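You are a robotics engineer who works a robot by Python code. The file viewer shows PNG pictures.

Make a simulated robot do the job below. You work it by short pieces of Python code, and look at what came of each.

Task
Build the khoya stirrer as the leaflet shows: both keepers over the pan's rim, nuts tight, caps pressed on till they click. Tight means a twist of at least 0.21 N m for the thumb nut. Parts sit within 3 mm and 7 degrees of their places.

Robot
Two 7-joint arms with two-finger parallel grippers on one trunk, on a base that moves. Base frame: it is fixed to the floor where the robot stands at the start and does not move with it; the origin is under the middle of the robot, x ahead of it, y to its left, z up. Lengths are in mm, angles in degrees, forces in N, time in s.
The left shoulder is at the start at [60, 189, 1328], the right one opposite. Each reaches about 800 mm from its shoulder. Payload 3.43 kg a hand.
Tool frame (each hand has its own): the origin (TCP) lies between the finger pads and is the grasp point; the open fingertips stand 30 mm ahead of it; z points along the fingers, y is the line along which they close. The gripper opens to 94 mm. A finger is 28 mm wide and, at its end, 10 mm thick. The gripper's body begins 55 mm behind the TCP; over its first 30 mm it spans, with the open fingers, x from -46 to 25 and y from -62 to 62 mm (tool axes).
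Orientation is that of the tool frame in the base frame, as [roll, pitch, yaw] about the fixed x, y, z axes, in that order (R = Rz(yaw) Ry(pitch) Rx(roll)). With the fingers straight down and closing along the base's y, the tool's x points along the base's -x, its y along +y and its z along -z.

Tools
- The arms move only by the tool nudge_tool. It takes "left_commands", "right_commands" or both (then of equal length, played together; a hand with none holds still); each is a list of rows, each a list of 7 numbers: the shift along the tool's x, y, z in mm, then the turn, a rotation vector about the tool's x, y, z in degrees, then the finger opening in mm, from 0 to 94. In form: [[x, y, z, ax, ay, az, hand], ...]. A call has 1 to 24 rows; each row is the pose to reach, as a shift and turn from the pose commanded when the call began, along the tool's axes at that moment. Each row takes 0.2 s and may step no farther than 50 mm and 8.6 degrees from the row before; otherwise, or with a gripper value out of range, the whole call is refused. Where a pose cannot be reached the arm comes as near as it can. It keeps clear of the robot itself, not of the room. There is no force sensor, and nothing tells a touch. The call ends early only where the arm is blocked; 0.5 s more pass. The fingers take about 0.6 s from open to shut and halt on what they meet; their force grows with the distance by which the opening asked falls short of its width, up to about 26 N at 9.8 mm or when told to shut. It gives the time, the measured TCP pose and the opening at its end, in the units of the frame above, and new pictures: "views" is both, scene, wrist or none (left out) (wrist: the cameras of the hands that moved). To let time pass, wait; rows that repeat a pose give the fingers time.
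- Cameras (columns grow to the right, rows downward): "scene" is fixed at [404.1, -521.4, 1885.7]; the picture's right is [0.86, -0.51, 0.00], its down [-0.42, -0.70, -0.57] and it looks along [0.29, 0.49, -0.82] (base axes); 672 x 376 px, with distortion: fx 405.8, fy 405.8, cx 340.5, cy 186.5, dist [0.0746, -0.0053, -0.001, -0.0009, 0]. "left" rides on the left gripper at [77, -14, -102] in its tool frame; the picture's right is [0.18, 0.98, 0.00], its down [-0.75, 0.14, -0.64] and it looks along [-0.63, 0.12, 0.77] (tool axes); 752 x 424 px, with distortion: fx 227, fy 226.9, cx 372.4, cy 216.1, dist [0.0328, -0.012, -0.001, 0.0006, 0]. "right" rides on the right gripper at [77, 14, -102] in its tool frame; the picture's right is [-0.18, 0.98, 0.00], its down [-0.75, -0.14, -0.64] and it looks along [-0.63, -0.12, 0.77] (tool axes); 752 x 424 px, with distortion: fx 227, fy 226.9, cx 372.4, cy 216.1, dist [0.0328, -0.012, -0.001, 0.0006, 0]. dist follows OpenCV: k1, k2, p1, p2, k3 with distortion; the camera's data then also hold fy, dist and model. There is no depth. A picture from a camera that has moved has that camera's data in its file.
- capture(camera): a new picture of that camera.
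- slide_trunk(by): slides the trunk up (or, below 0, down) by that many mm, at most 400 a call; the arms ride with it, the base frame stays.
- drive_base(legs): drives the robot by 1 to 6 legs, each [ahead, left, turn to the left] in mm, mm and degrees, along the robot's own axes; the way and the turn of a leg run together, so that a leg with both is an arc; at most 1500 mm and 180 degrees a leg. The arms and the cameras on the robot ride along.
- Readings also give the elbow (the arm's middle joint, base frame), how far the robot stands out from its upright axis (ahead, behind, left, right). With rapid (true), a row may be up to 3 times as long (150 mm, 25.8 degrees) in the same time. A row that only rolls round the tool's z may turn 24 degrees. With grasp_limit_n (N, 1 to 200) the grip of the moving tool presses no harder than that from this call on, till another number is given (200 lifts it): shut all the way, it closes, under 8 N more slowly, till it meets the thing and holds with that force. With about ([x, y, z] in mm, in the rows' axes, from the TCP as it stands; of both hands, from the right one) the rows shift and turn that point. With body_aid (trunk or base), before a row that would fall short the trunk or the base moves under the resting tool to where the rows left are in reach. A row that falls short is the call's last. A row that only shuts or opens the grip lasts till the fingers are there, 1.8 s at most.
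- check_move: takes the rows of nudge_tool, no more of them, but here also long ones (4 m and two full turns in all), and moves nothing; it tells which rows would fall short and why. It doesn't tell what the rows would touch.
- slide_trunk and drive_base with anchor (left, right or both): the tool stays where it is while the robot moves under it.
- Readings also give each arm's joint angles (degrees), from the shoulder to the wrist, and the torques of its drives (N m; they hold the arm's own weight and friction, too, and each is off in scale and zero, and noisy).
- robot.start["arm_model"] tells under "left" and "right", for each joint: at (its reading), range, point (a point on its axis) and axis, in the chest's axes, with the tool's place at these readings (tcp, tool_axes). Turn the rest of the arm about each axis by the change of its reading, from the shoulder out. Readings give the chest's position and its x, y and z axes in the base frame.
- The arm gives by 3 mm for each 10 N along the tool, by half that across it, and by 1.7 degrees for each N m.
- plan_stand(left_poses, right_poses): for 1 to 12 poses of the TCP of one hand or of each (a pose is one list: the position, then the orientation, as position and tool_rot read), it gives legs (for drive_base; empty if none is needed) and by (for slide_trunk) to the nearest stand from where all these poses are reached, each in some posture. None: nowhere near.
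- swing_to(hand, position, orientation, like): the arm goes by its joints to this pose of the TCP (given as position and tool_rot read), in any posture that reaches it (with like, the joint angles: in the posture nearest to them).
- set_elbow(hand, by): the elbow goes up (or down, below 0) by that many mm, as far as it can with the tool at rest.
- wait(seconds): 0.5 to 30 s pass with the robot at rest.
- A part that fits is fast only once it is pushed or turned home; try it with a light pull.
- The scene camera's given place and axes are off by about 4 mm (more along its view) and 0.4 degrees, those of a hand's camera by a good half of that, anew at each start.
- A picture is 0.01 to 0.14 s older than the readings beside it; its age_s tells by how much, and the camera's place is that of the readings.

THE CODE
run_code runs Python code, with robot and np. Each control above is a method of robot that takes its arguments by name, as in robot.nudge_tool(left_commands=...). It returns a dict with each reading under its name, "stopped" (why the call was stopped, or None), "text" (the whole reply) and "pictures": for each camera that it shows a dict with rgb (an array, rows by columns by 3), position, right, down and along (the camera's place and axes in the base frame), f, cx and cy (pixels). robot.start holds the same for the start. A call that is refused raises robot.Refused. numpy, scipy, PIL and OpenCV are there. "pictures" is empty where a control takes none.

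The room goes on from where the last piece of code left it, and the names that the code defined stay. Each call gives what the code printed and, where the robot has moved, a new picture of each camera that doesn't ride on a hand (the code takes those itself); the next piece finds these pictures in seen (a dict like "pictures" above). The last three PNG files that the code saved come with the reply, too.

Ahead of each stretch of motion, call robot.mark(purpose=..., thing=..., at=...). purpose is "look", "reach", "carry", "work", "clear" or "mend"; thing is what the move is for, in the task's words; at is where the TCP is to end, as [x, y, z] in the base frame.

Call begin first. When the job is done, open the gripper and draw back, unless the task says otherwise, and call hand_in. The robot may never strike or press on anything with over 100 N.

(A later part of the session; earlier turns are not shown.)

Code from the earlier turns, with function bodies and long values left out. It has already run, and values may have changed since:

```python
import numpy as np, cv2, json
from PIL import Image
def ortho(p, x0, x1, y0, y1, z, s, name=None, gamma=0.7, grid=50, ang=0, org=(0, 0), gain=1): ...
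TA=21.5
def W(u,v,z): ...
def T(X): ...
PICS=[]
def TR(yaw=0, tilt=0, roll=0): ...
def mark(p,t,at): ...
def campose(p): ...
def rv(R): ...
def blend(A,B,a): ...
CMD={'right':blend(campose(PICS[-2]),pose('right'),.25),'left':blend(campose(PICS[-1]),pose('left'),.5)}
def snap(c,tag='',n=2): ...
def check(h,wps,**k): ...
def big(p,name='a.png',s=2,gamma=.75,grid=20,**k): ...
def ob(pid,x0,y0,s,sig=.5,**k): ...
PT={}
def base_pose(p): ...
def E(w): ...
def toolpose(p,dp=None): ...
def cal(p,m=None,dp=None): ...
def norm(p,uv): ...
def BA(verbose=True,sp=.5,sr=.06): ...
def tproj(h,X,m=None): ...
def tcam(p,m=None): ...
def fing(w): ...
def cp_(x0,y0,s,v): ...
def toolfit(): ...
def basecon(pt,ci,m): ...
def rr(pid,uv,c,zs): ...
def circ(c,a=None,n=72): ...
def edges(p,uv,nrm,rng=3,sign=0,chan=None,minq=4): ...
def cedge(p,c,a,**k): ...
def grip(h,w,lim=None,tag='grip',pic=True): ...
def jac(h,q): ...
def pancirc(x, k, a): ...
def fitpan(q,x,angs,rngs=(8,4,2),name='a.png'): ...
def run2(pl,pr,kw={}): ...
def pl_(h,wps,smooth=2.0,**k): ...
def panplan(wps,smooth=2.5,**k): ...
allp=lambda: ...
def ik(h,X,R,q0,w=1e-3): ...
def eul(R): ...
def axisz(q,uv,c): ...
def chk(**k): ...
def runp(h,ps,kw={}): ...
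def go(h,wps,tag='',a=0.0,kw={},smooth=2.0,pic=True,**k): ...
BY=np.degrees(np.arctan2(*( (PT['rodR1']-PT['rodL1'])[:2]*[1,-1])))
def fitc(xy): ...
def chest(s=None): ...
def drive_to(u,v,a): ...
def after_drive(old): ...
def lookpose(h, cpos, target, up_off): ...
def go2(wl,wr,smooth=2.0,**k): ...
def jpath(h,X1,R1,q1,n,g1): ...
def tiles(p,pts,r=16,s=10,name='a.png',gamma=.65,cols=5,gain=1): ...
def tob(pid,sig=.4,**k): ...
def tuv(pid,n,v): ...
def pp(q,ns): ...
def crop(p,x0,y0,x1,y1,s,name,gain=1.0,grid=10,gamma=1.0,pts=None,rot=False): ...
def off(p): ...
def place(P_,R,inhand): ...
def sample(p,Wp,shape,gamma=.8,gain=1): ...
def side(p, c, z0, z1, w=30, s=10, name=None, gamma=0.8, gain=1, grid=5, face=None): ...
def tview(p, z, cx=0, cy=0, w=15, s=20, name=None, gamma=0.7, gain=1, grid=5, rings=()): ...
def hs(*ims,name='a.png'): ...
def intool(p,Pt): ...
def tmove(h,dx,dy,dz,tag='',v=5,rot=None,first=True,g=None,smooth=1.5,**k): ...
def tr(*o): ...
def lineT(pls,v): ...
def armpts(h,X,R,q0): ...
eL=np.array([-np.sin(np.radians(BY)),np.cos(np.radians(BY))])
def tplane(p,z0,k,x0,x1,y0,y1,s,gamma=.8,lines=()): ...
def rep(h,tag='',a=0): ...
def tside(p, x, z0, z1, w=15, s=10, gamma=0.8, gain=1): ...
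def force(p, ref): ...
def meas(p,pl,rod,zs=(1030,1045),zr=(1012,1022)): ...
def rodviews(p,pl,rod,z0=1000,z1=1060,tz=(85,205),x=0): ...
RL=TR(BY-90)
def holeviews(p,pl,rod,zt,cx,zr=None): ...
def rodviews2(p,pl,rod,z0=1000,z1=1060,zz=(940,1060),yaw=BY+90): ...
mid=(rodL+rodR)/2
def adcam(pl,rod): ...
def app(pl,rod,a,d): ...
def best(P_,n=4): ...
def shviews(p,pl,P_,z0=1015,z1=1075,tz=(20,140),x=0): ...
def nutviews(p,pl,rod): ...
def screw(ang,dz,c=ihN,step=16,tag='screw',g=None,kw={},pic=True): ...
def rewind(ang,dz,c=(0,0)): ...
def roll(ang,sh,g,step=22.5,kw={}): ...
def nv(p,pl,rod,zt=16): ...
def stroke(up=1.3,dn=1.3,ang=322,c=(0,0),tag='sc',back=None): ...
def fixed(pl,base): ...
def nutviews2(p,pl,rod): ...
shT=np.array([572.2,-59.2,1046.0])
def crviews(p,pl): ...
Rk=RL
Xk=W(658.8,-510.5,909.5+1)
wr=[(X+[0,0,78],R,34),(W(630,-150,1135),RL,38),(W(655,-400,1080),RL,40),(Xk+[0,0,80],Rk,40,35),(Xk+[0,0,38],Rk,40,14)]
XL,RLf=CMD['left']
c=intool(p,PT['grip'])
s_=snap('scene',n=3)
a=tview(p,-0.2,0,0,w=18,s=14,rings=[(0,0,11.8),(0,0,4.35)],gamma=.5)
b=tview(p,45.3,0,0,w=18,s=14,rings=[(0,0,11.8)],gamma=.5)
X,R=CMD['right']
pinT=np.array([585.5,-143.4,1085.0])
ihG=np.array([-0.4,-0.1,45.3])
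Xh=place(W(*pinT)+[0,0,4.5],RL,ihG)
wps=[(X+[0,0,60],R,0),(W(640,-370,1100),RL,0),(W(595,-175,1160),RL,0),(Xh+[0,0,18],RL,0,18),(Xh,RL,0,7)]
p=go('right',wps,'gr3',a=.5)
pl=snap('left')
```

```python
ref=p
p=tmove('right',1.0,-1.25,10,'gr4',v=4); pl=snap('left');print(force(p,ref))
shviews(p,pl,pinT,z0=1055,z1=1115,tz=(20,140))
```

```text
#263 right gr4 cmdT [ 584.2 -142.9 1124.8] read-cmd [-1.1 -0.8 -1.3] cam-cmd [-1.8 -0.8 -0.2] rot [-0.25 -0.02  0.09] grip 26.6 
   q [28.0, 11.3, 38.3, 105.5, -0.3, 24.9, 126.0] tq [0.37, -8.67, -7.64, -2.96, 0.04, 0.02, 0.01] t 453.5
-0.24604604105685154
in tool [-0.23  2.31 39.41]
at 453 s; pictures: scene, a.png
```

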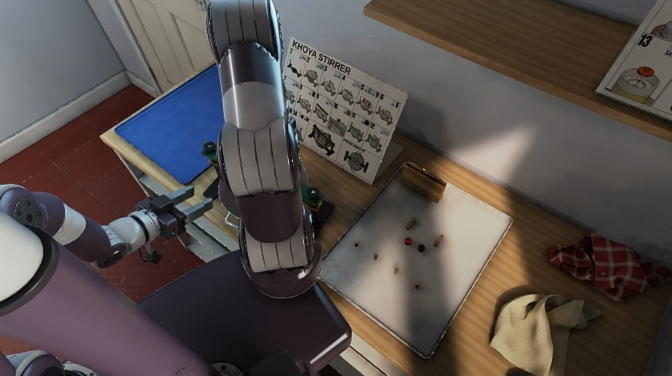

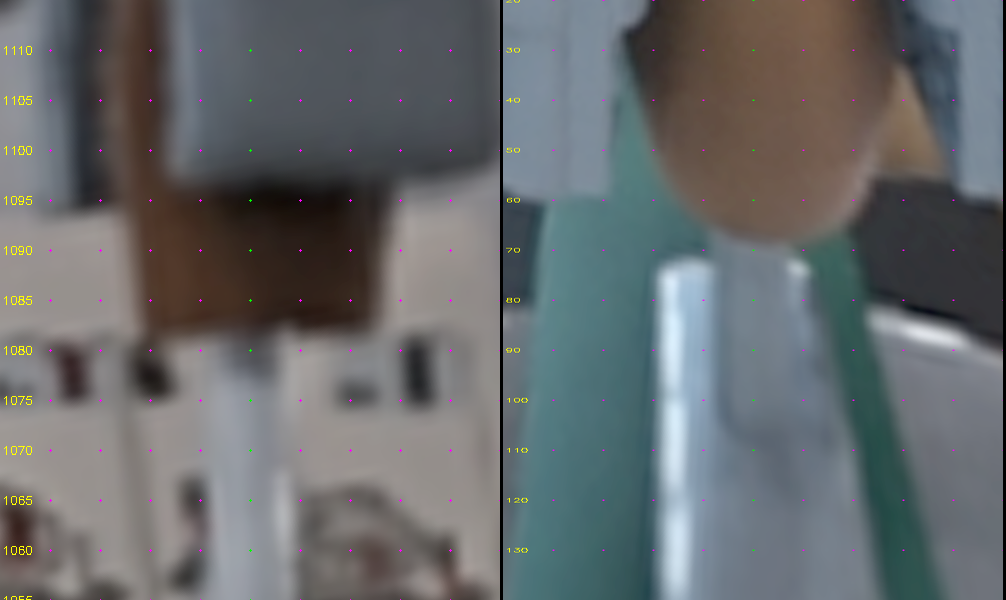

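```python
p=tmove('right',0.5,0,53,'gr5',v=12); pl=snap('left');print(force(p,ref))
side(cal(pl),pinT,1010,1095,w=40,s=8,face=BY+90,name='a.png')
hs(tview(p,-0.2,0,0,w=22,s=14,gamma=.6),name='b.png')
```

```text
#265 right gr5 cmdT [ 584.1 -142.4 1071.8] read-cmd [-1.1 -1.3 -1. ] cam-cmd [-1.2 -1.7  0.8] rot [-0.25  0.02  0.01] grip 26.6 
   q [27.9, 18.7, 42.4, 101.7, -0.4, 17.1, 126.1] tq [0.44, -9.53, -7.15, -1.72, 0.08, -0.06, 0.03] t 455.1
-0.22641700897689973
at 455 s; pictures: scene, a.png, b.png
```

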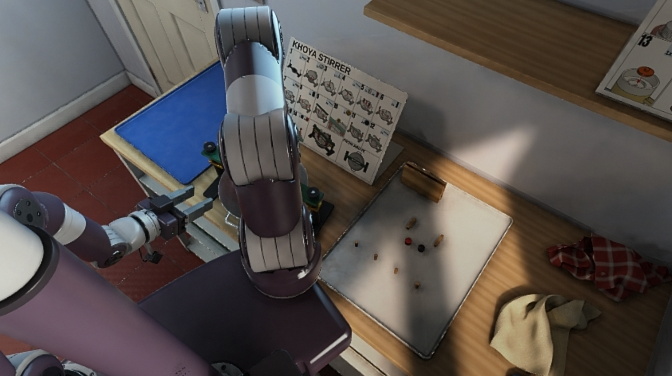

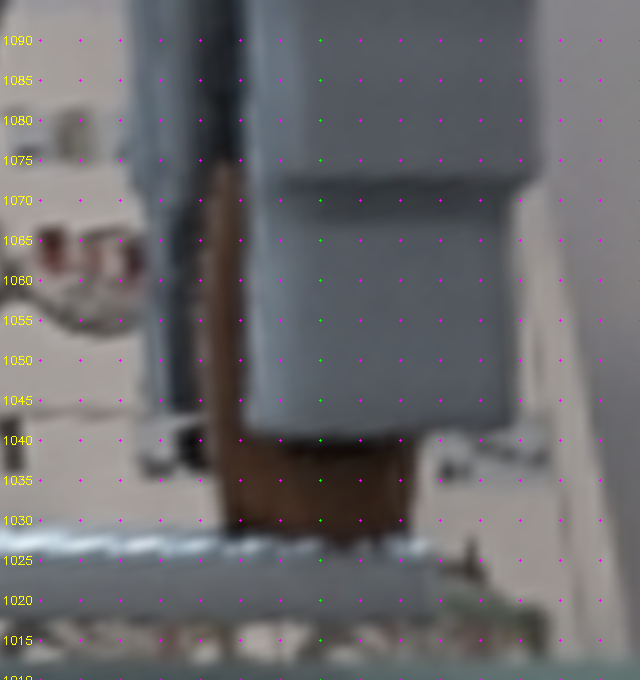

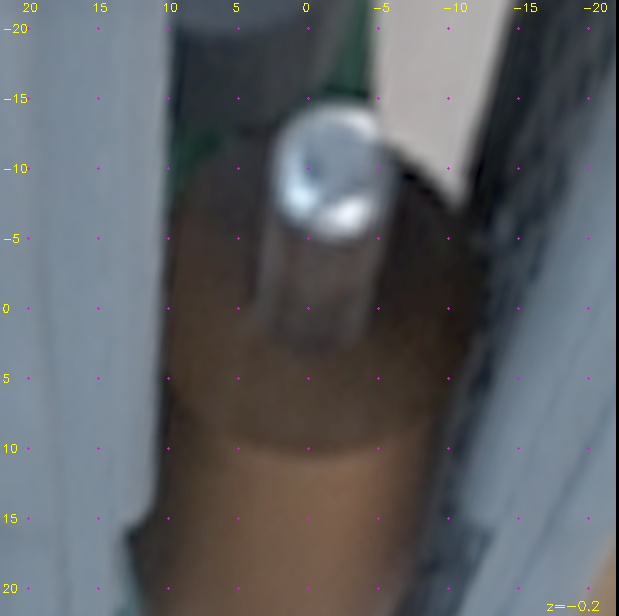

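```python
X,R=CMD['right']
mark('clear','grip',X+[0,0,60])
grip('right',40,pic=False)
Xk=W(713.6,-502.3,895.7)
mark('reach','black cap',Xk)
wps=[(X+[0,0,58],R,40),(W(620,-240,1128),RL,36),(W(700,-460,1010),RL,30),(Xk+[0,0,55],RL,30,30),(Xk+[0,0,20],RL,30,12)]
p=go('right',wps,'ck1',a=.5);pl=snap('left')
c=intool(p,[713.6,-502.3,875.5]);print(c)
tview(p,c[2],0,0,w=25,s=14,name='b.png',rings=[(c[0],c[1],8.85)],gamma=.5)
side(cal(pl),shT,995,1100,w=110,s=5,face=BY+90,name='a.png')
```

```text
#267 right ck1 cmdT [ 713.6 -502.3  915.7] read-cmd [-0.8 -0.4 -0.8] cam-cmd [ 0.2 -1.3 -0.6] rot [-0.08 -0.15 -0.01] grip 30.3 
   q [94.0, 52.9, 41.5, 73.1, 0.6, 12.4, 59.2] tq [-0.2, -12.09, -7.23, -1.94, 0.02, 0.11, 0.05] t 460.3
[ 0.86  0.25 39.57]
at 460 s; pictures: scene, b.png, a.png
```

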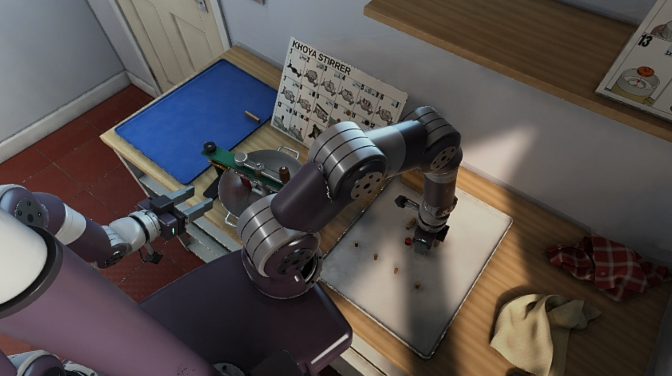

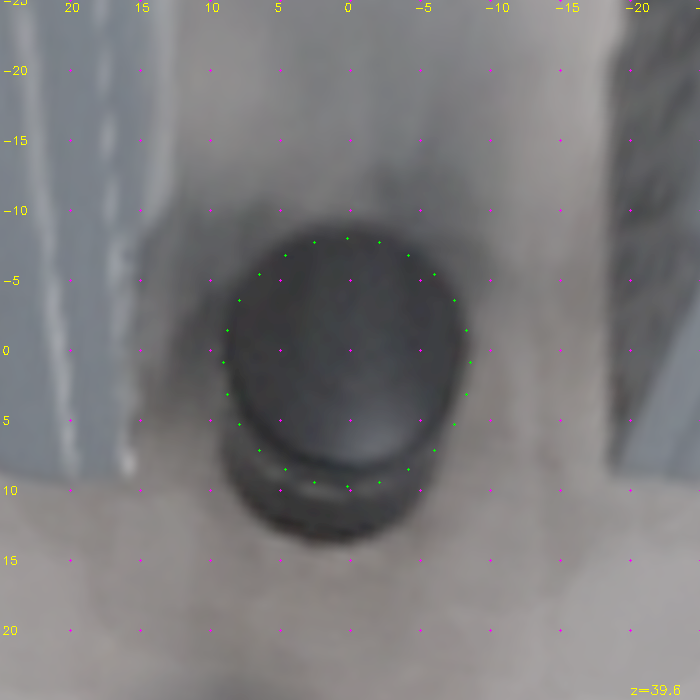

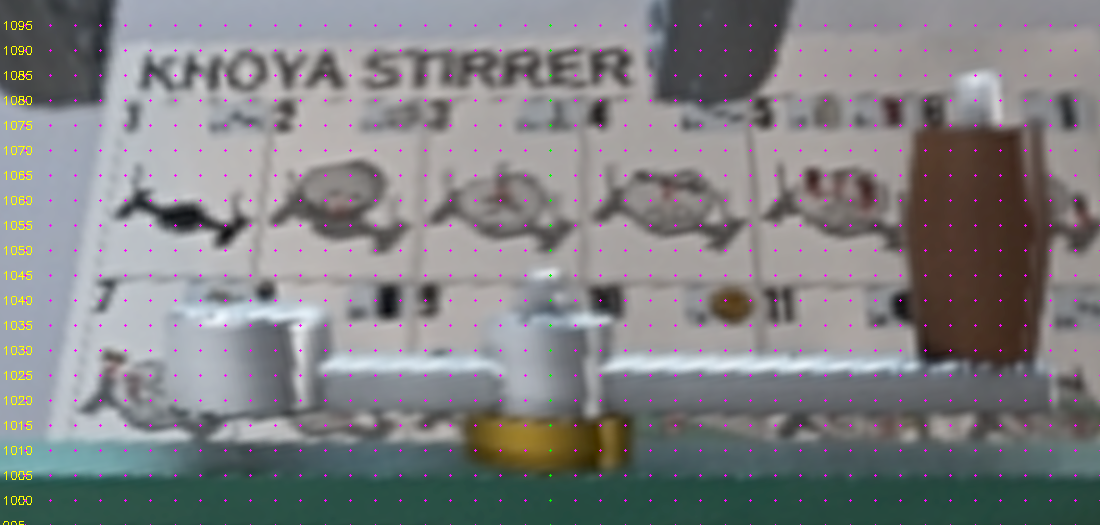

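```python
ref=p
p=tmove('right',-0.2,0.2,20,'ck2',v=8);print(force(p,ref))
p=grip('right',0)
hs(tview(p,19.6,0,0,w=18,s=14,rings=[(0,0,8.85)],gamma=.5),tview(p,31.5,0,0,w=18,s=14,rings=[(0,0,8.85)],gamma=.5),name='a.png')
```

```text
#269 right ck2 cmdT [ 713.7 -503.2  895.2] read-cmd [-1.   0.6  1.9] cam-cmd [-1.   0.9  0.8] rot [-0.01 -0.11 -0.02] grip 30.3 
   q [94.0, 56.6, 41.2, 70.4, 0.7, 11.6, 59.1] tq [0.09, -12.81, -6.79, -1.67, 0.05, -0.02, 0.02] t 461.6
-0.6734660196809368
#270 grip grip 17.1 read-cmd [-0.4  0.6  1.8] cam-cmd [-0.5  0.9  0.6] tq [0.05, -13.35, -6.94, -1.47, 0.03, -0.01, 0.01] t 462.3
at 462 s; pictures: scene, a.png
```

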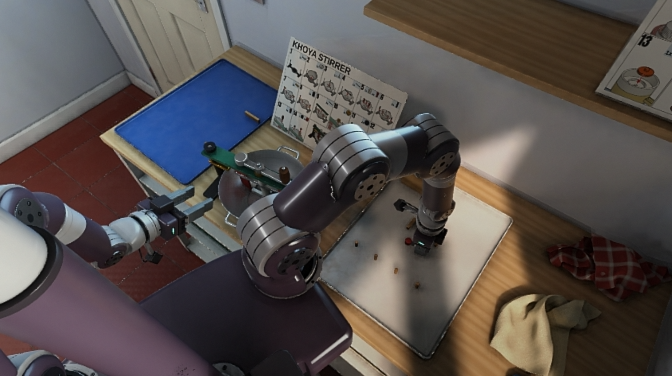

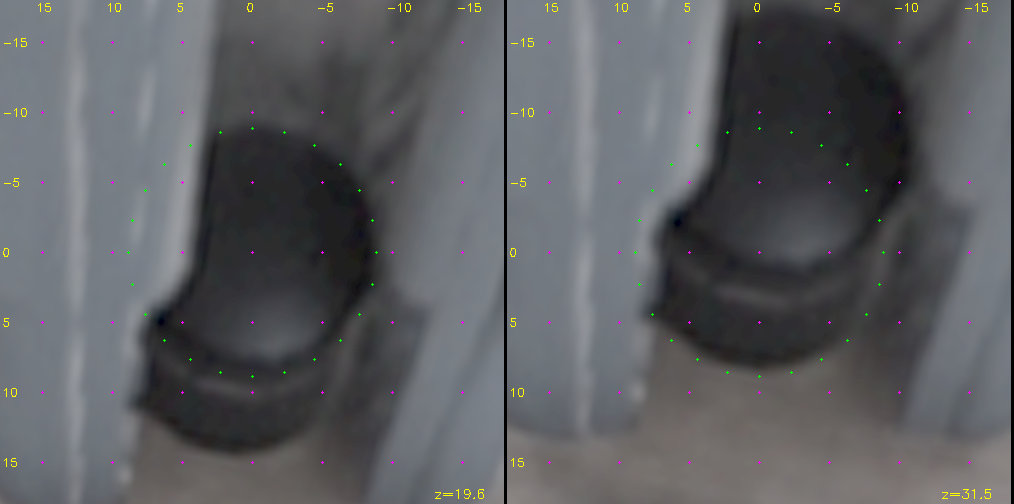

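```python
X,R=CMD['right']
RC_=TR(BY);ihK=np.array([-0.3,-0.15,31.8]);shT=np.array([571.9,-58.9,1046.0])
Xh=place(W(*shT)+[0,0,4],RC_,ihK)
mark('carry','black cap',Xh-[0,0,13])
wps=[(X+[0,0,60],R,0),(W(690,-340,1070),TR(-50),0),(W(640,-140,1130),TR(-8),0),(W(582,-63,1120),RC_,0),(Xh+[0,0,18],RC_,0,15),(Xh,RC_,0,7)]
p=go('right',wps,'ck3',a=.5); pl=snap('left')
def capviews(p,pl,P_,zb,zl=(1020,1080)):
    c=intool(p,P_);print('in tool',c.round(2))
    a=side(cal(pl),P_,zl[0],zl[1],w=25,s=10,face=BY+90,gamma=.7)
    b=tview(p,c[2]+P_[2]-zb,3,0,w=20,s=15,gamma=.6,rings=[(c[0],c[1],4),(c[0],c[1],13)])
    hs(a,b,name='a.png')
capviews(p,pl,shT,1036.7)
```

```text
#271 right ck3 cmdT [ 571.6  -58.8 1081.8] read-cmd [-0.2  1.1  1.3] cam-cmd [0.2 0.9 0.3] rot [ 0.15 -0.21 -0.15] grip 17.1 
   q [17.8, 25.7, 36.7, 91.0, -0.3, 26.3, 46.2] tq [-0.22, -11.15, -8.38, -2.75, 0.02, 0.08, 0.07] t 467.2
in tool [ 0.08 -1.09 36.44]
at 467 s; pictures: scene, a.png
```

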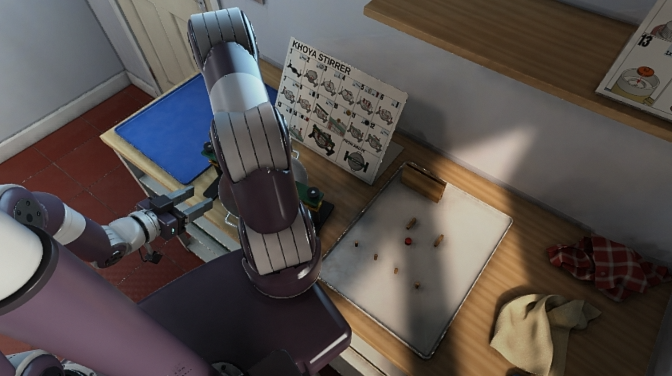

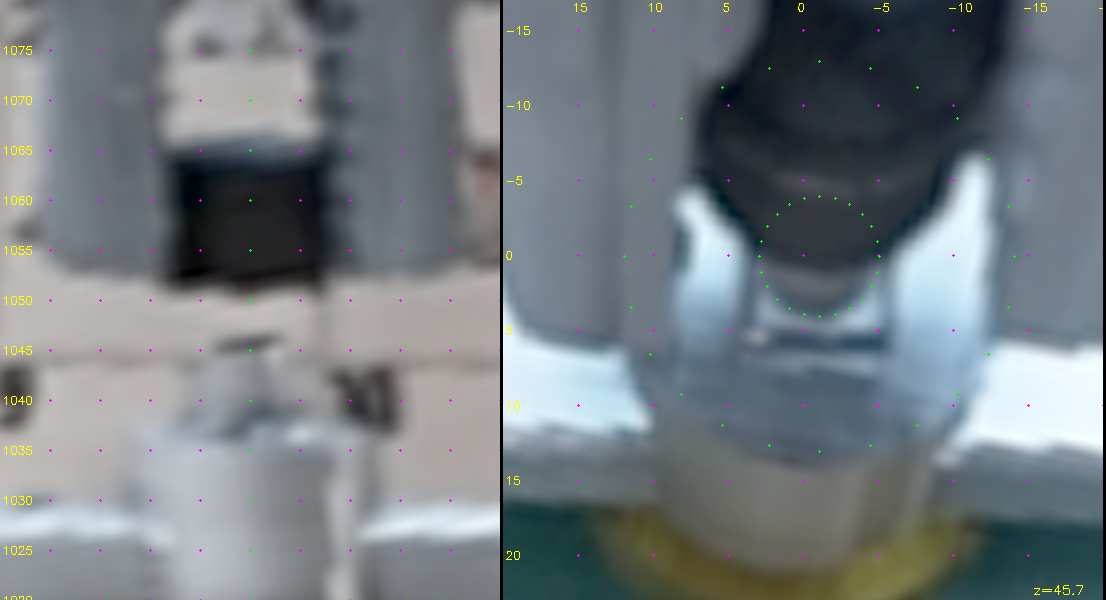

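```python
ref=p
p=tmove('right',0.55,-0.8,9,'ck4',v=3.5); pl=snap('left');print(force(p,ref))
capviews(p,pl,shT,1036.7)
```

```text
#273 right ck4 cmdT [ 571.2  -58.9 1073.4] read-cmd [ 0.2 -0.7 -0.3] cam-cmd [1.5 0.6 1. ] rot [ 0.26 -0.27 -0.13] grip 17.1 
   q [17.9, 26.5, 37.3, 90.8, -0.2, 24.9, 46.1] tq [0.4, -11.26, -7.82, -2.25, -0.02, 0.15, 0.03] t 469.0
0.79095918209123
in tool [ 0.13 -0.15 27.69]
at 469 s; pictures: scene, a.png
```

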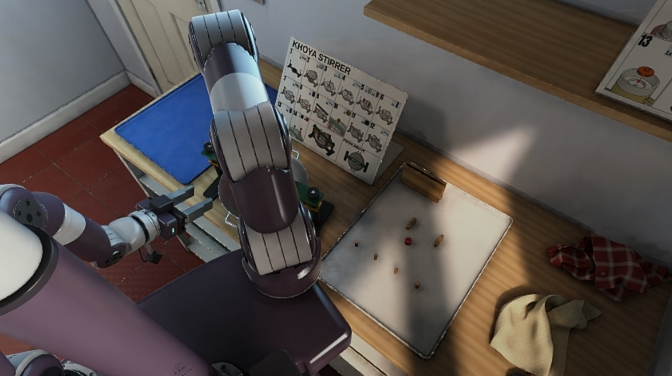

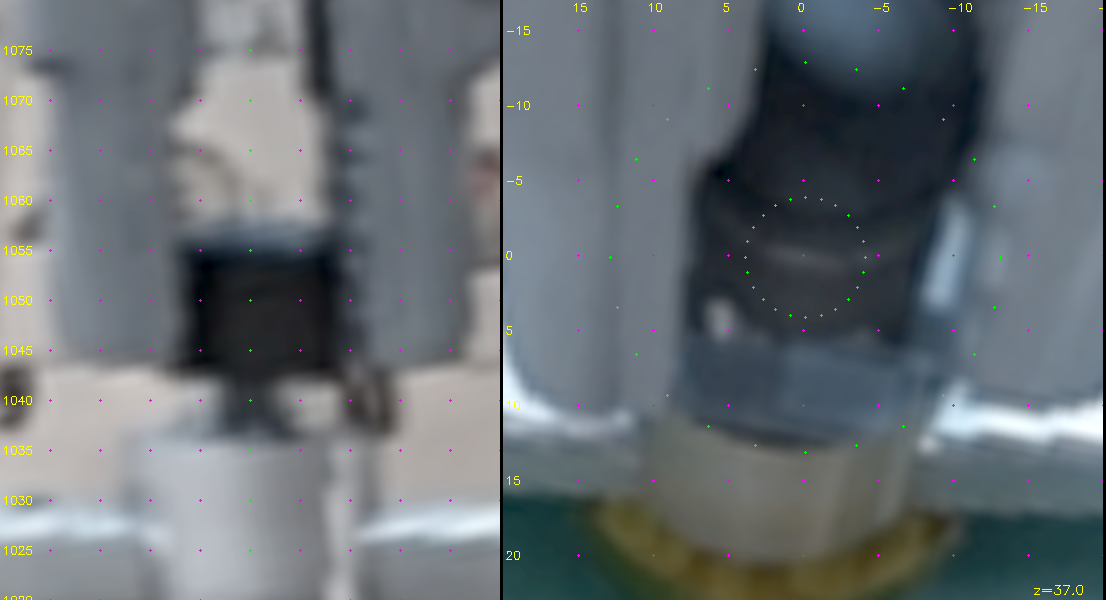

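```python
mark('work','black cap',CMD['right'][0]-[0,0,6])
p=tmove('right',0,0,9.5,'ck5',v=3); pl=snap('left');print(force(p,ref))
a=side(cal(pl),shT,1020,1080,w=25,s=10,face=BY+90,gamma=.7)
hs(a,tview(p,31.5,0,0,w=20,s=15,rings=[(-0.3,-0.15,8.85)],gamma=.5),name='a.png')
```

```text
#275 right ck5 cmdT [ 571.2  -58.9 1063.9] read-cmd [ 0.5 -0.7  3.9] cam-cmd [1.4 1.  5.5] rot [ 0.3  -0.39 -0.1 ] grip 17.1 
   q [17.7, 27.5, 37.5, 90.2, -0.4, 24.3, 46.4] tq [-1.14, -6.53, -4.47, -1.08, 0.07, -0.09, 0.08] t 470.2
12.353581913623092
at 470 s; pictures: scene, a.png
```

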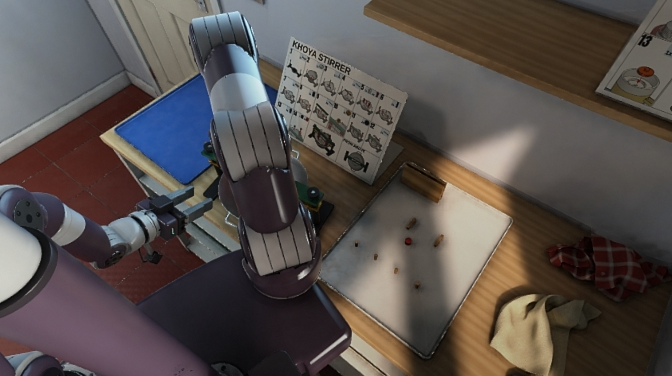

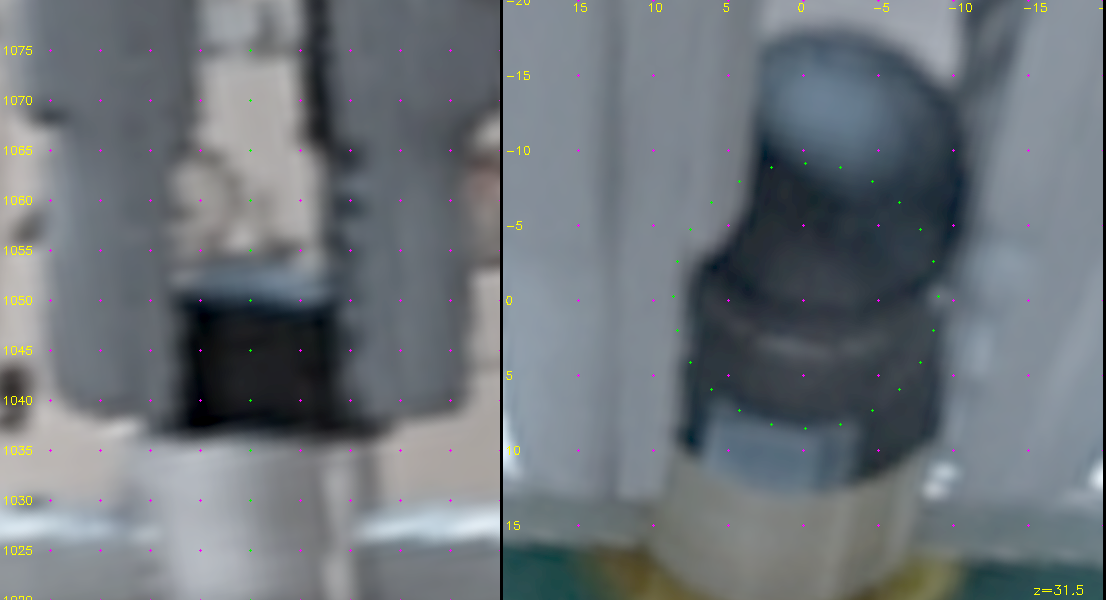

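```python
pl0=pl;p0=p
p=tmove('right',0,0,4,'ck6',v=2); pl=snap('left');print(force(p,ref))
hs(*[side(fixed(q,pl0),shT,1025,1065,w=22,s=12,face=BY+90,gamma=.7) for q in (pl0,pl)],name='a.png')
hs(*[tview(q,31.5,0,0,w=20,s=13,rings=[(-0.3,-0.15,8.85)],gamma=.5) for q in (p0,p)],name='b.png')
```

```text
#277 right ck6 cmdT [ 571.2  -58.9 1059.9] read-cmd [ 0.7 -0.6  7.6] cam-cmd [0.4 0.8 8.9] rot [ 0.29 -0.54 -0.04] grip 17.0 
   q [17.8, 27.9, 37.4, 89.8, -0.3, 24.4, 46.3] tq [0.75, -4.53, -2.79, -0.15, -0.05, -0.44, 0.08] t 471.1
17.7185234773192
at 471 s; pictures: scene, a.png, b.png
```

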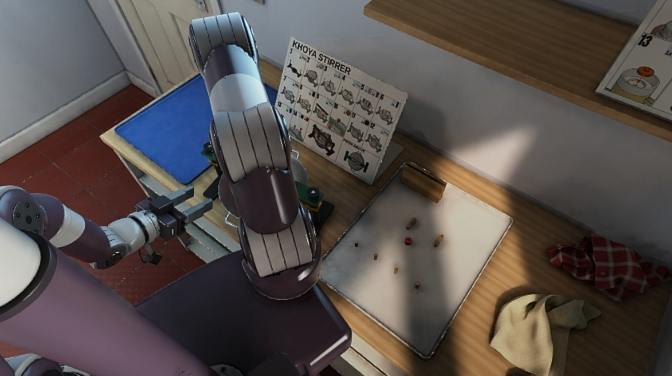

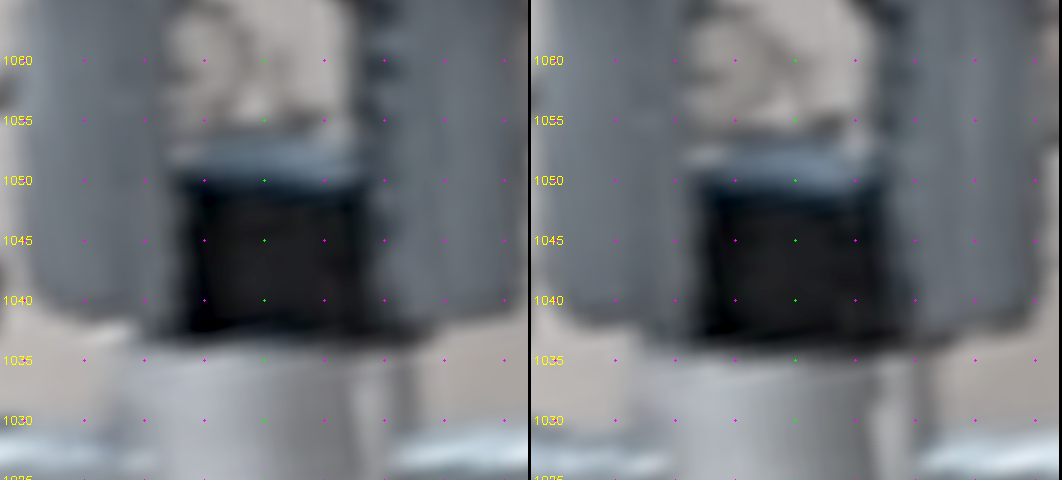

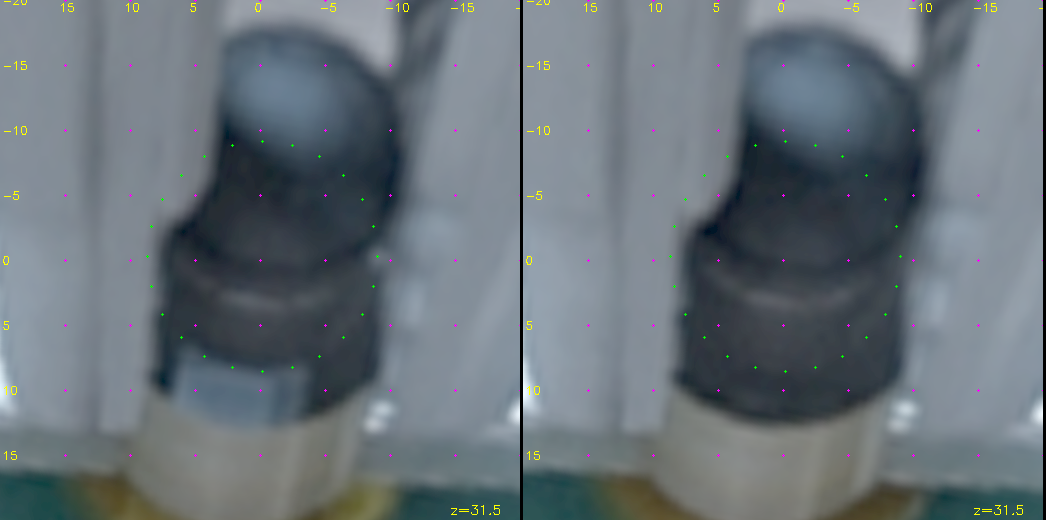

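```python
pl1=pl;p1=p
p=tmove('right',0,0,-10.5,'ck7',v=3); pl=snap('left');print(force(p,ref))
hs(*[side(fixed(q,pl0),shT,940,1065,w=40,s=6.5,face=BY+90,gamma=.7) for q in (pl1,pl)],name='a.png')
hs(*[tview(q,31.5,0,0,w=20,s=13,rings=[(-0.3,-0.15,8.85)],gamma=.5) for q in (p1,p)],name='b.png')
```

```text
#279 right ck7 cmdT [ 571.2  -58.9 1070.4] read-cmd [ 0.1 -0.2 -1.7] cam-cmd [ 0.3  0.6 -0.9] rot [ 0.2  -0.29 -0.04] grip 17.0 
   q [17.8, 27.2, 37.5, 90.4, -0.3, 24.6, 46.3] tq [0.33, -11.94, -8.94, -3.24, -0.05, 0.11, 0.1] t 472.6
-2.1078512545297814
at 473 s; pictures: scene, a.png, b.png
```

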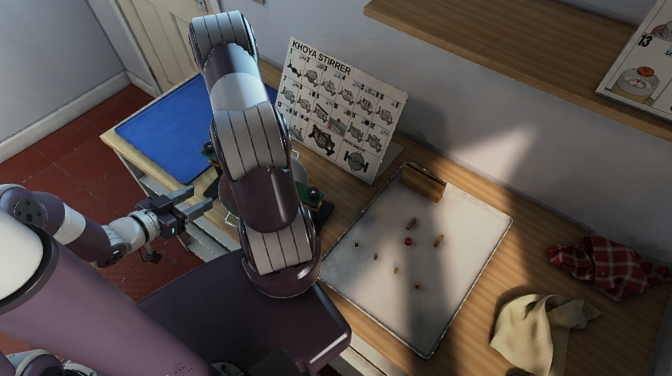

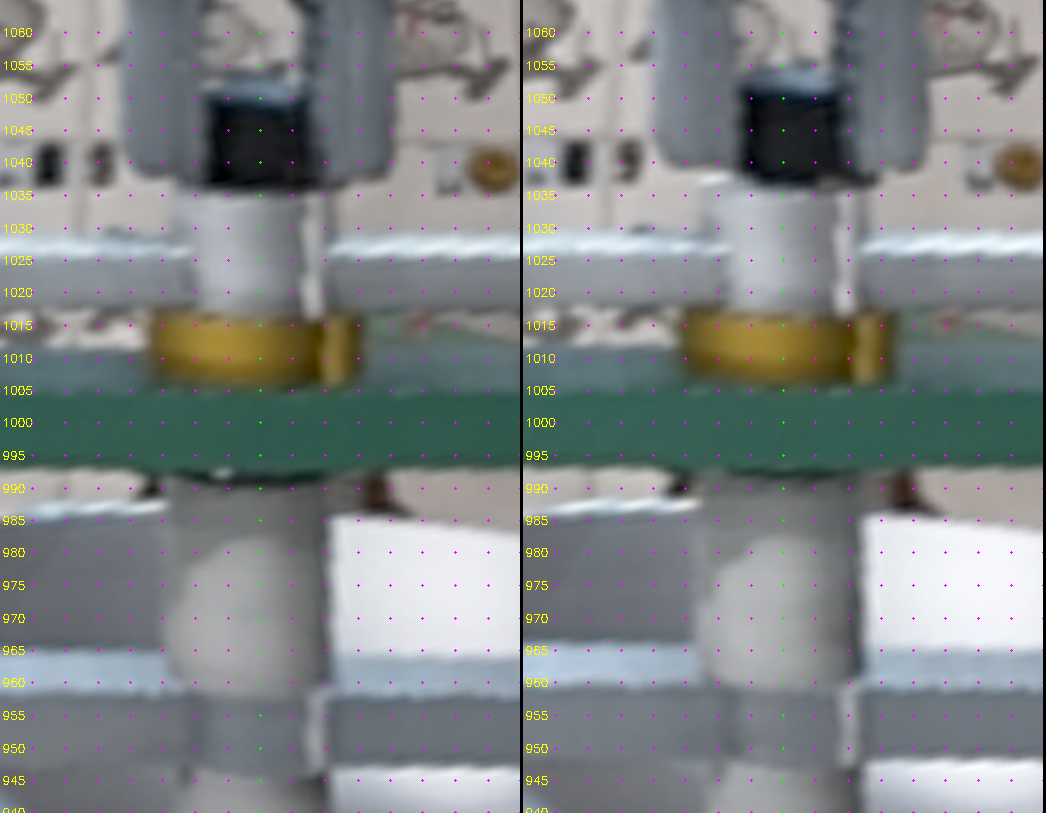

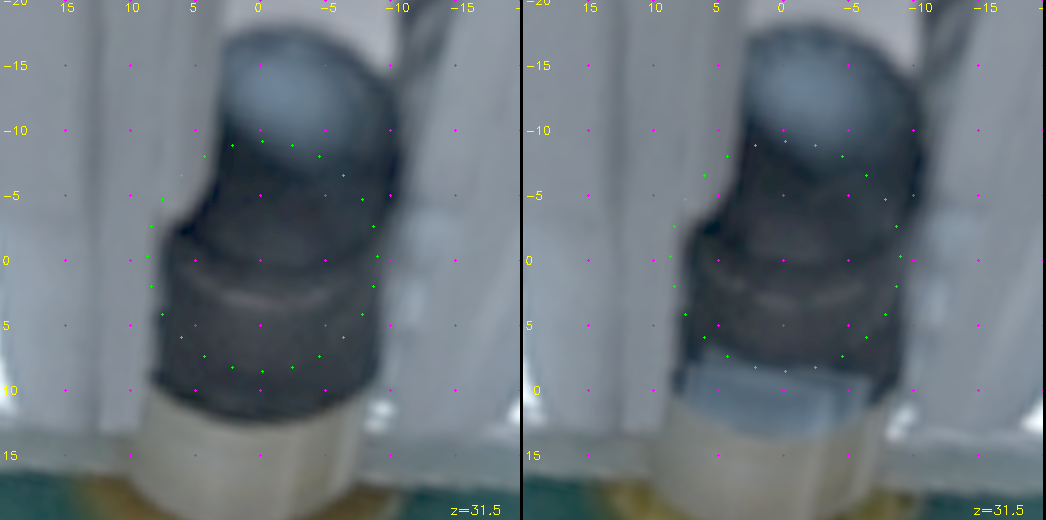

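```python
def vshift(qa,qb,P_,z0,z1,a0,a1,base):
    ims=[]
    for q in (qa,qb):
        im=side(fixed(q,base),P_+(a0+a1)/2*np.append(eL[:2],0),z0-4,z1+4,w=abs(a1-a0)/2,s=20,face=BY+90,gamma=1,grid=10000).astype(float)
        ims.append(im[:,12:].mean(1))
    A,B=ims;best_=None;n=80
    for s in range(-70,71):
        a=A[n:-n];b=B[n-s:len(B)-n-s];a=a-a.mean(0);b=b-b.mean(0);e=((a-b*(a*b).sum()/(b*b).sum())**2).mean()
        if best_ is None or e<best_[0]: best_=(e,s/20)
    return best_[1]
L=[PICS[i] for i in (274,276,278,280)];print([q['cam'] for q in L])
for name,z0,z1,a0,a1 in [('armL',942,970,15,35),('armR',942,970,-35,-15),('bladeL',955,985,55,80),('bladeR',955,985,-80,-55),('crank',1014,1033,18,38),('bridge',988,1014,25,45)]:
    print(name,[vshift(L[0],q,shT,z0,z1,a0,a1,pl0) for q in L[1:]])
print('cap',[vshift(L[1],q,shT,1046,1058,-4,4,pl0) for q in L[2:]])
```

```text
['left', 'left', 'left', 'left']
armL [-0.05, -0.45, 0.65]
armR [-0.05, -0.35, 0.75]
bladeL [-0.05, -0.55, 0.6]
bladeR [-0.1, -0.3, 0.75]
crank [-0.1, -0.65, -0.2]
bridge [-0.05, -0.5, -0.2]
cap [-0.65, 0.8]
at 473 s; pictures: none, as the robot has not moved
```

```python
X,R=CMD['right']
go('right',[(X-[0,0,2.2],R,0,2.5)],pic=False,smooth=1)
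X,R=CMD['right']
mark('clear','black cap',X+[0,0,60])
grip('right',32,pic=False)
Rk=TR(-40);Xk=W(709.3,-463.0,895.7)
mark('reach','red cap',Xk)
wps=[(X+[0,0,55],R,32),(W(640,-130,1135),R,32),(W(700,-400,1030),TR(-33),30),(Xk+[0,0,55],Rk,30,30),(Xk+[0,0,20],Rk,30,12)]
p=go('right',wps,'rd1',a=.5);pl=snap('left')
c=intool(p,[709.3,-463.0,875.5]);print(c)
tview(p,c[2],0,0,w=25,s=14,name='b.png',rings=[(c[0],c[1],8.85)],gamma=.6)
side(cal(pl),shT,995,1100,w=110,s=5,face=BY+90,name='a.png')
```

```text
#281 right rd1 cmdT [ 709.3 -463.   915.7] read-cmd [-0.3 -0.7 -0.5] cam-cmd [ 0.3 -0.3  0.4] rot [-0.05  0.09  0.1 ] grip 29.8 
   q [88.3, 51.2, 43.0, 76.0, -0.3, 9.7, 25.8] tq [0.51, -12.02, -7.18, -1.75, 0.03, 0.08, 0.02] t 478.5
[ 0.33  0.37 40.22]
at 479 s; pictures: scene, b.png, a.png
```

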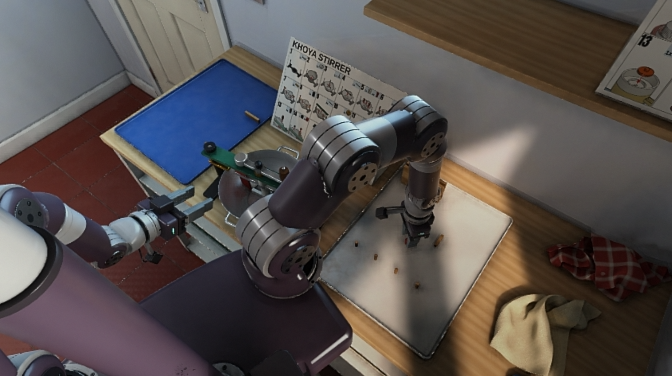

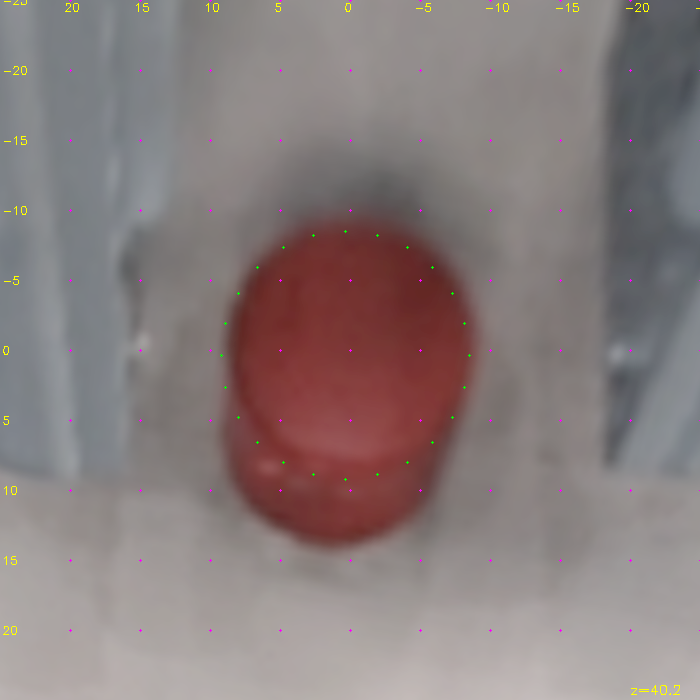

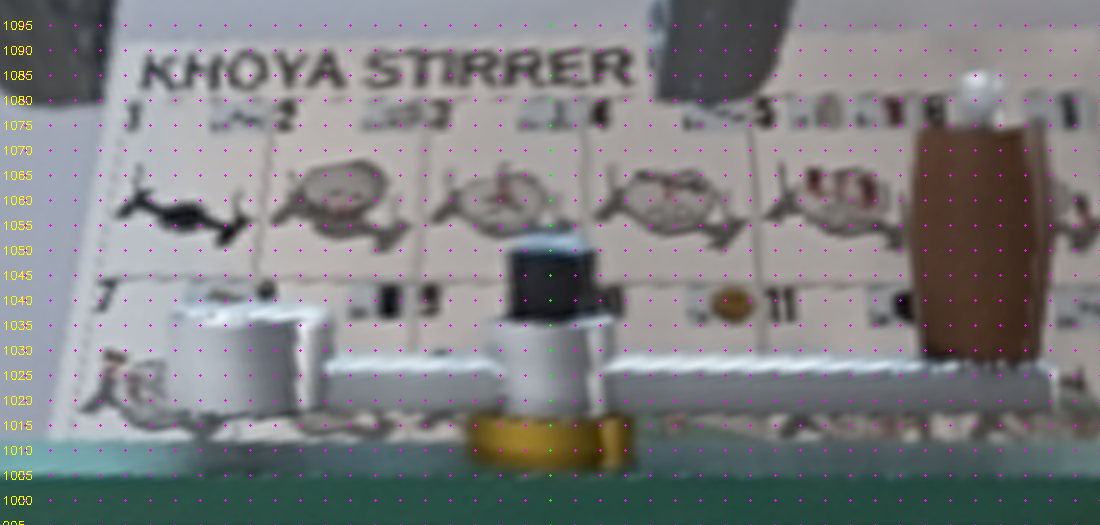

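```python
ref=p
p=tmove('right',-0.3,-0.1,20.5,'rd2',v=8);print(force(p,ref))
p=grip('right',0)
hs(tview(p,19.6,0,0,w=18,s=14,rings=[(0,0,8.85)],gamma=.6),tview(p,31.5,0,0,w=18,s=14,rings=[(0,0,8.85)],gamma=.6),name='a.png')
print(T(W(0,0,0)), intool(PICS[265],pinT))
```

```text
#283 right rd2 cmdT [ 709.5 -463.7  895.2] read-cmd [-2.   0.  -0.4] cam-cmd [-0.8  0.5  0. ] rot [-0.11 -0.04  0.09] grip 29.8 
   q [88.4, 55.3, 42.7, 73.0, -0.3, 8.9, 25.7] tq [0.0, -12.65, -6.43, -1.53, 0.02, 0.01, 0.06] t 479.9
-0.20376300620540674
#284 grip grip 17.1 read-cmd [-1.4  0.3 -0.4] cam-cmd [ 0.6 -0.5 -0.6] tq [-0.15, -12.74, -6.42, -1.15, 0.01, -0.01, 0.07] t 480.6
[0. 0. 0.] [ -0.39   2.15 -13.13]
at 481 s; pictures: scene, a.png
```

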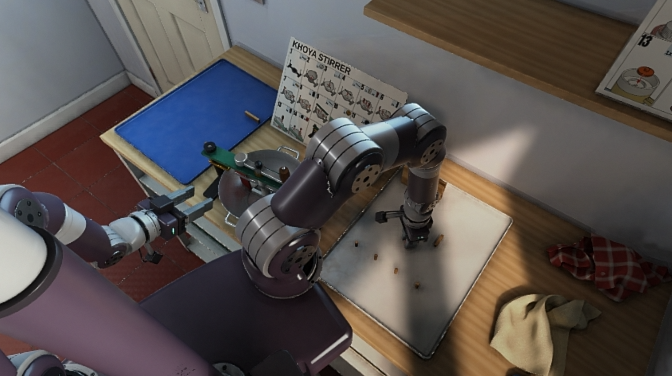

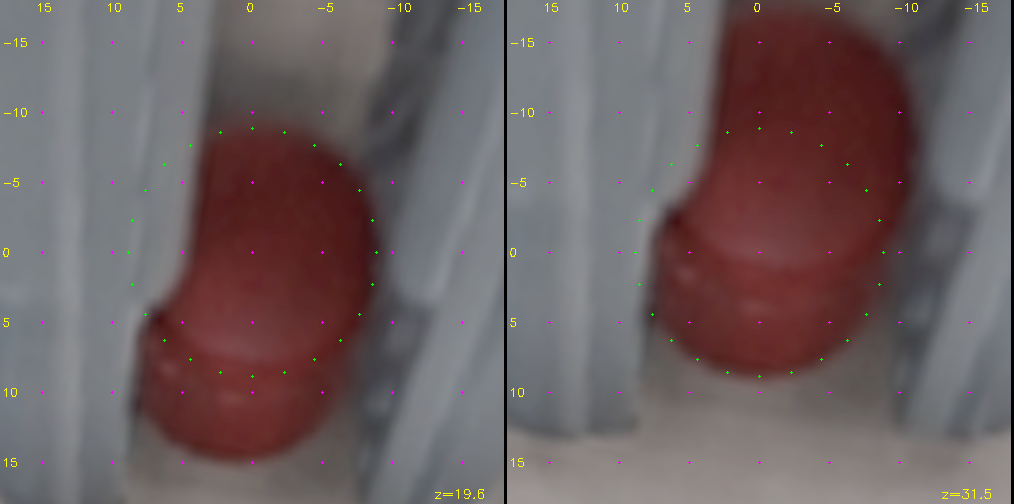

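```python
X,R=CMD['right']
Rr=TR(-12);ihK=np.array([0,-0.1,31.8]);pinT=np.array([583.7,-143.9,1085.5])
Xh=place(W(*pinT)+[0,0,4],Rr,ihK)
mark('carry','red cap',Xh-[0,0,13])
wps=[(X+[0,0,60],R,0),(W(665,-330,1085),TR(-28),0),(W(596,-172,1148),Rr,0),(Xh+[0,0,18],Rr,0,15),(Xh,Rr,0,7)]
p=go('right',wps,'rd3',a=.5); pl=snap('left')
def capviews2(p,pl,P_,zb,zl=(1060,1120)):
    c=intool(p,P_);print('in tool',c.round(2))
    a=side(cal(pl),P_,zl[0],zl[1],w=25,s=10,face=78,gamma=.7)
    b=tview(p,c[2]+P_[2]-zb,3,0,w=20,s=15,gamma=.6,rings=[(c[0],c[1],4),(c[0],c[1],11.8)])
    hs(a,b,name='a.png')
capviews2(p,pl,pinT,1074.5)
```

```text
#285 right rd3 cmdT [ 583.7 -143.8 1121.3] read-cmd [ 0.2  0.6 -1.1] cam-cmd [ 0.2  0.5 -0.7] rot [ 0.   -0.08  0.05] grip 17.1 
   q [28.2, 11.9, 38.2, 105.6, -0.1, 24.2, 57.7] tq [0.55, -9.28, -7.38, -2.65, 0.13, 0.02, 0.01] t 484.4
in tool [ 0.17 -0.62 35.  ]
at 484 s; pictures: scene, a.png
```

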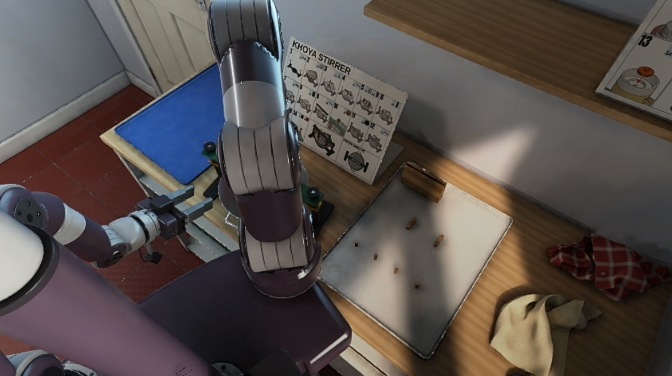

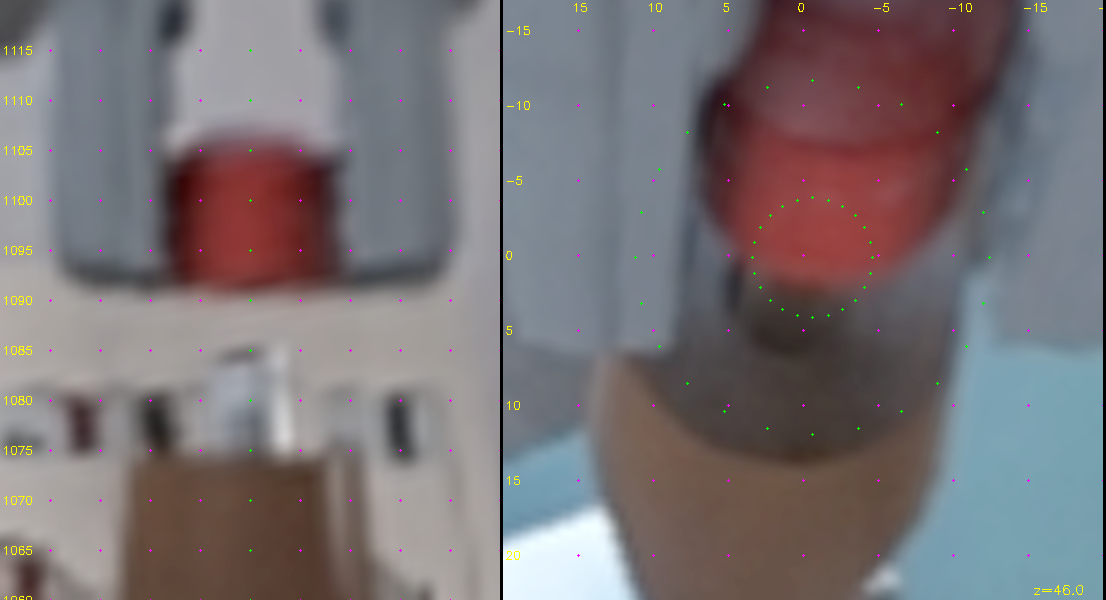

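```python
ref=p
p=tmove('right',0.2,0.5,10,'rd4',v=4); pl=snap('left');print(force(p,ref));plA=pl
capviews2(p,pl,pinT,1074.5)
```

```text
#287 right rd4 cmdT [ 583.8 -142.8 1110.6] read-cmd [-1.   0.2 -0.1] cam-cmd [ 1.2 -0.3  1. ] rot [ 0.03 -0.07 -0.02] grip 17.1 
   q [28.1, 13.2, 39.0, 105.0, -0.1, 22.7, 57.9] tq [0.11, -8.99, -7.4, -2.38, 0.03, -0.08, 0.03] t 485.6
0.6155996232700228
in tool [ 0.14 -1.02 25.48]
at 486 s; pictures: scene, a.png
```

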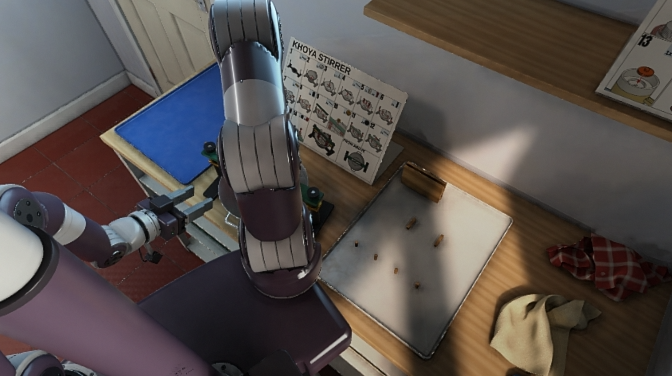

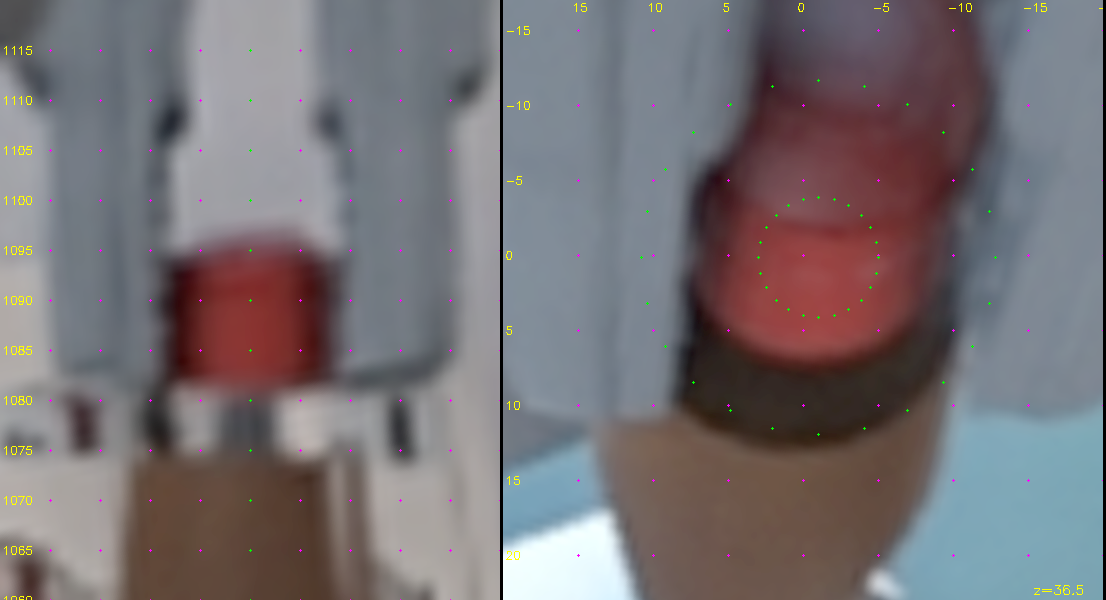

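```python
mark('work','red cap',CMD['right'][0]-[0,0,7])
p=tmove('right',0,0,10.5,'rd5',v=3); pl=snap('left');print(force(p,ref));plB=pl
hs(*[side(fixed(q,plA),pinT,1055,1105,w=22,s=11,face=78,gamma=.7) for q in (plA,pl)],name='a.png')
Image.fromarray(np.vstack([side(fixed(q,plA),shT,995,1060,w=110,s=5,face=BY+90) for q in (plA,pl)])).save('b.png')
```

```text
#289 right rd5 cmdT [ 583.8 -142.9 1100.1] read-cmd [ 0.3 -1.   2.2] cam-cmd [ 1.4 -1.1  2.3] rot [-0.11 -0.06 -0.03] grip 17.1 
   q [28.1, 14.6, 39.7, 104.4, -0.3, 21.3, 58.1] tq [-1.36, -7.82, -6.5, -2.32, 0.18, -0.46, 0.06] t 487.1
3.826734935331517
at 487 s; pictures: scene, a.png, b.png
```

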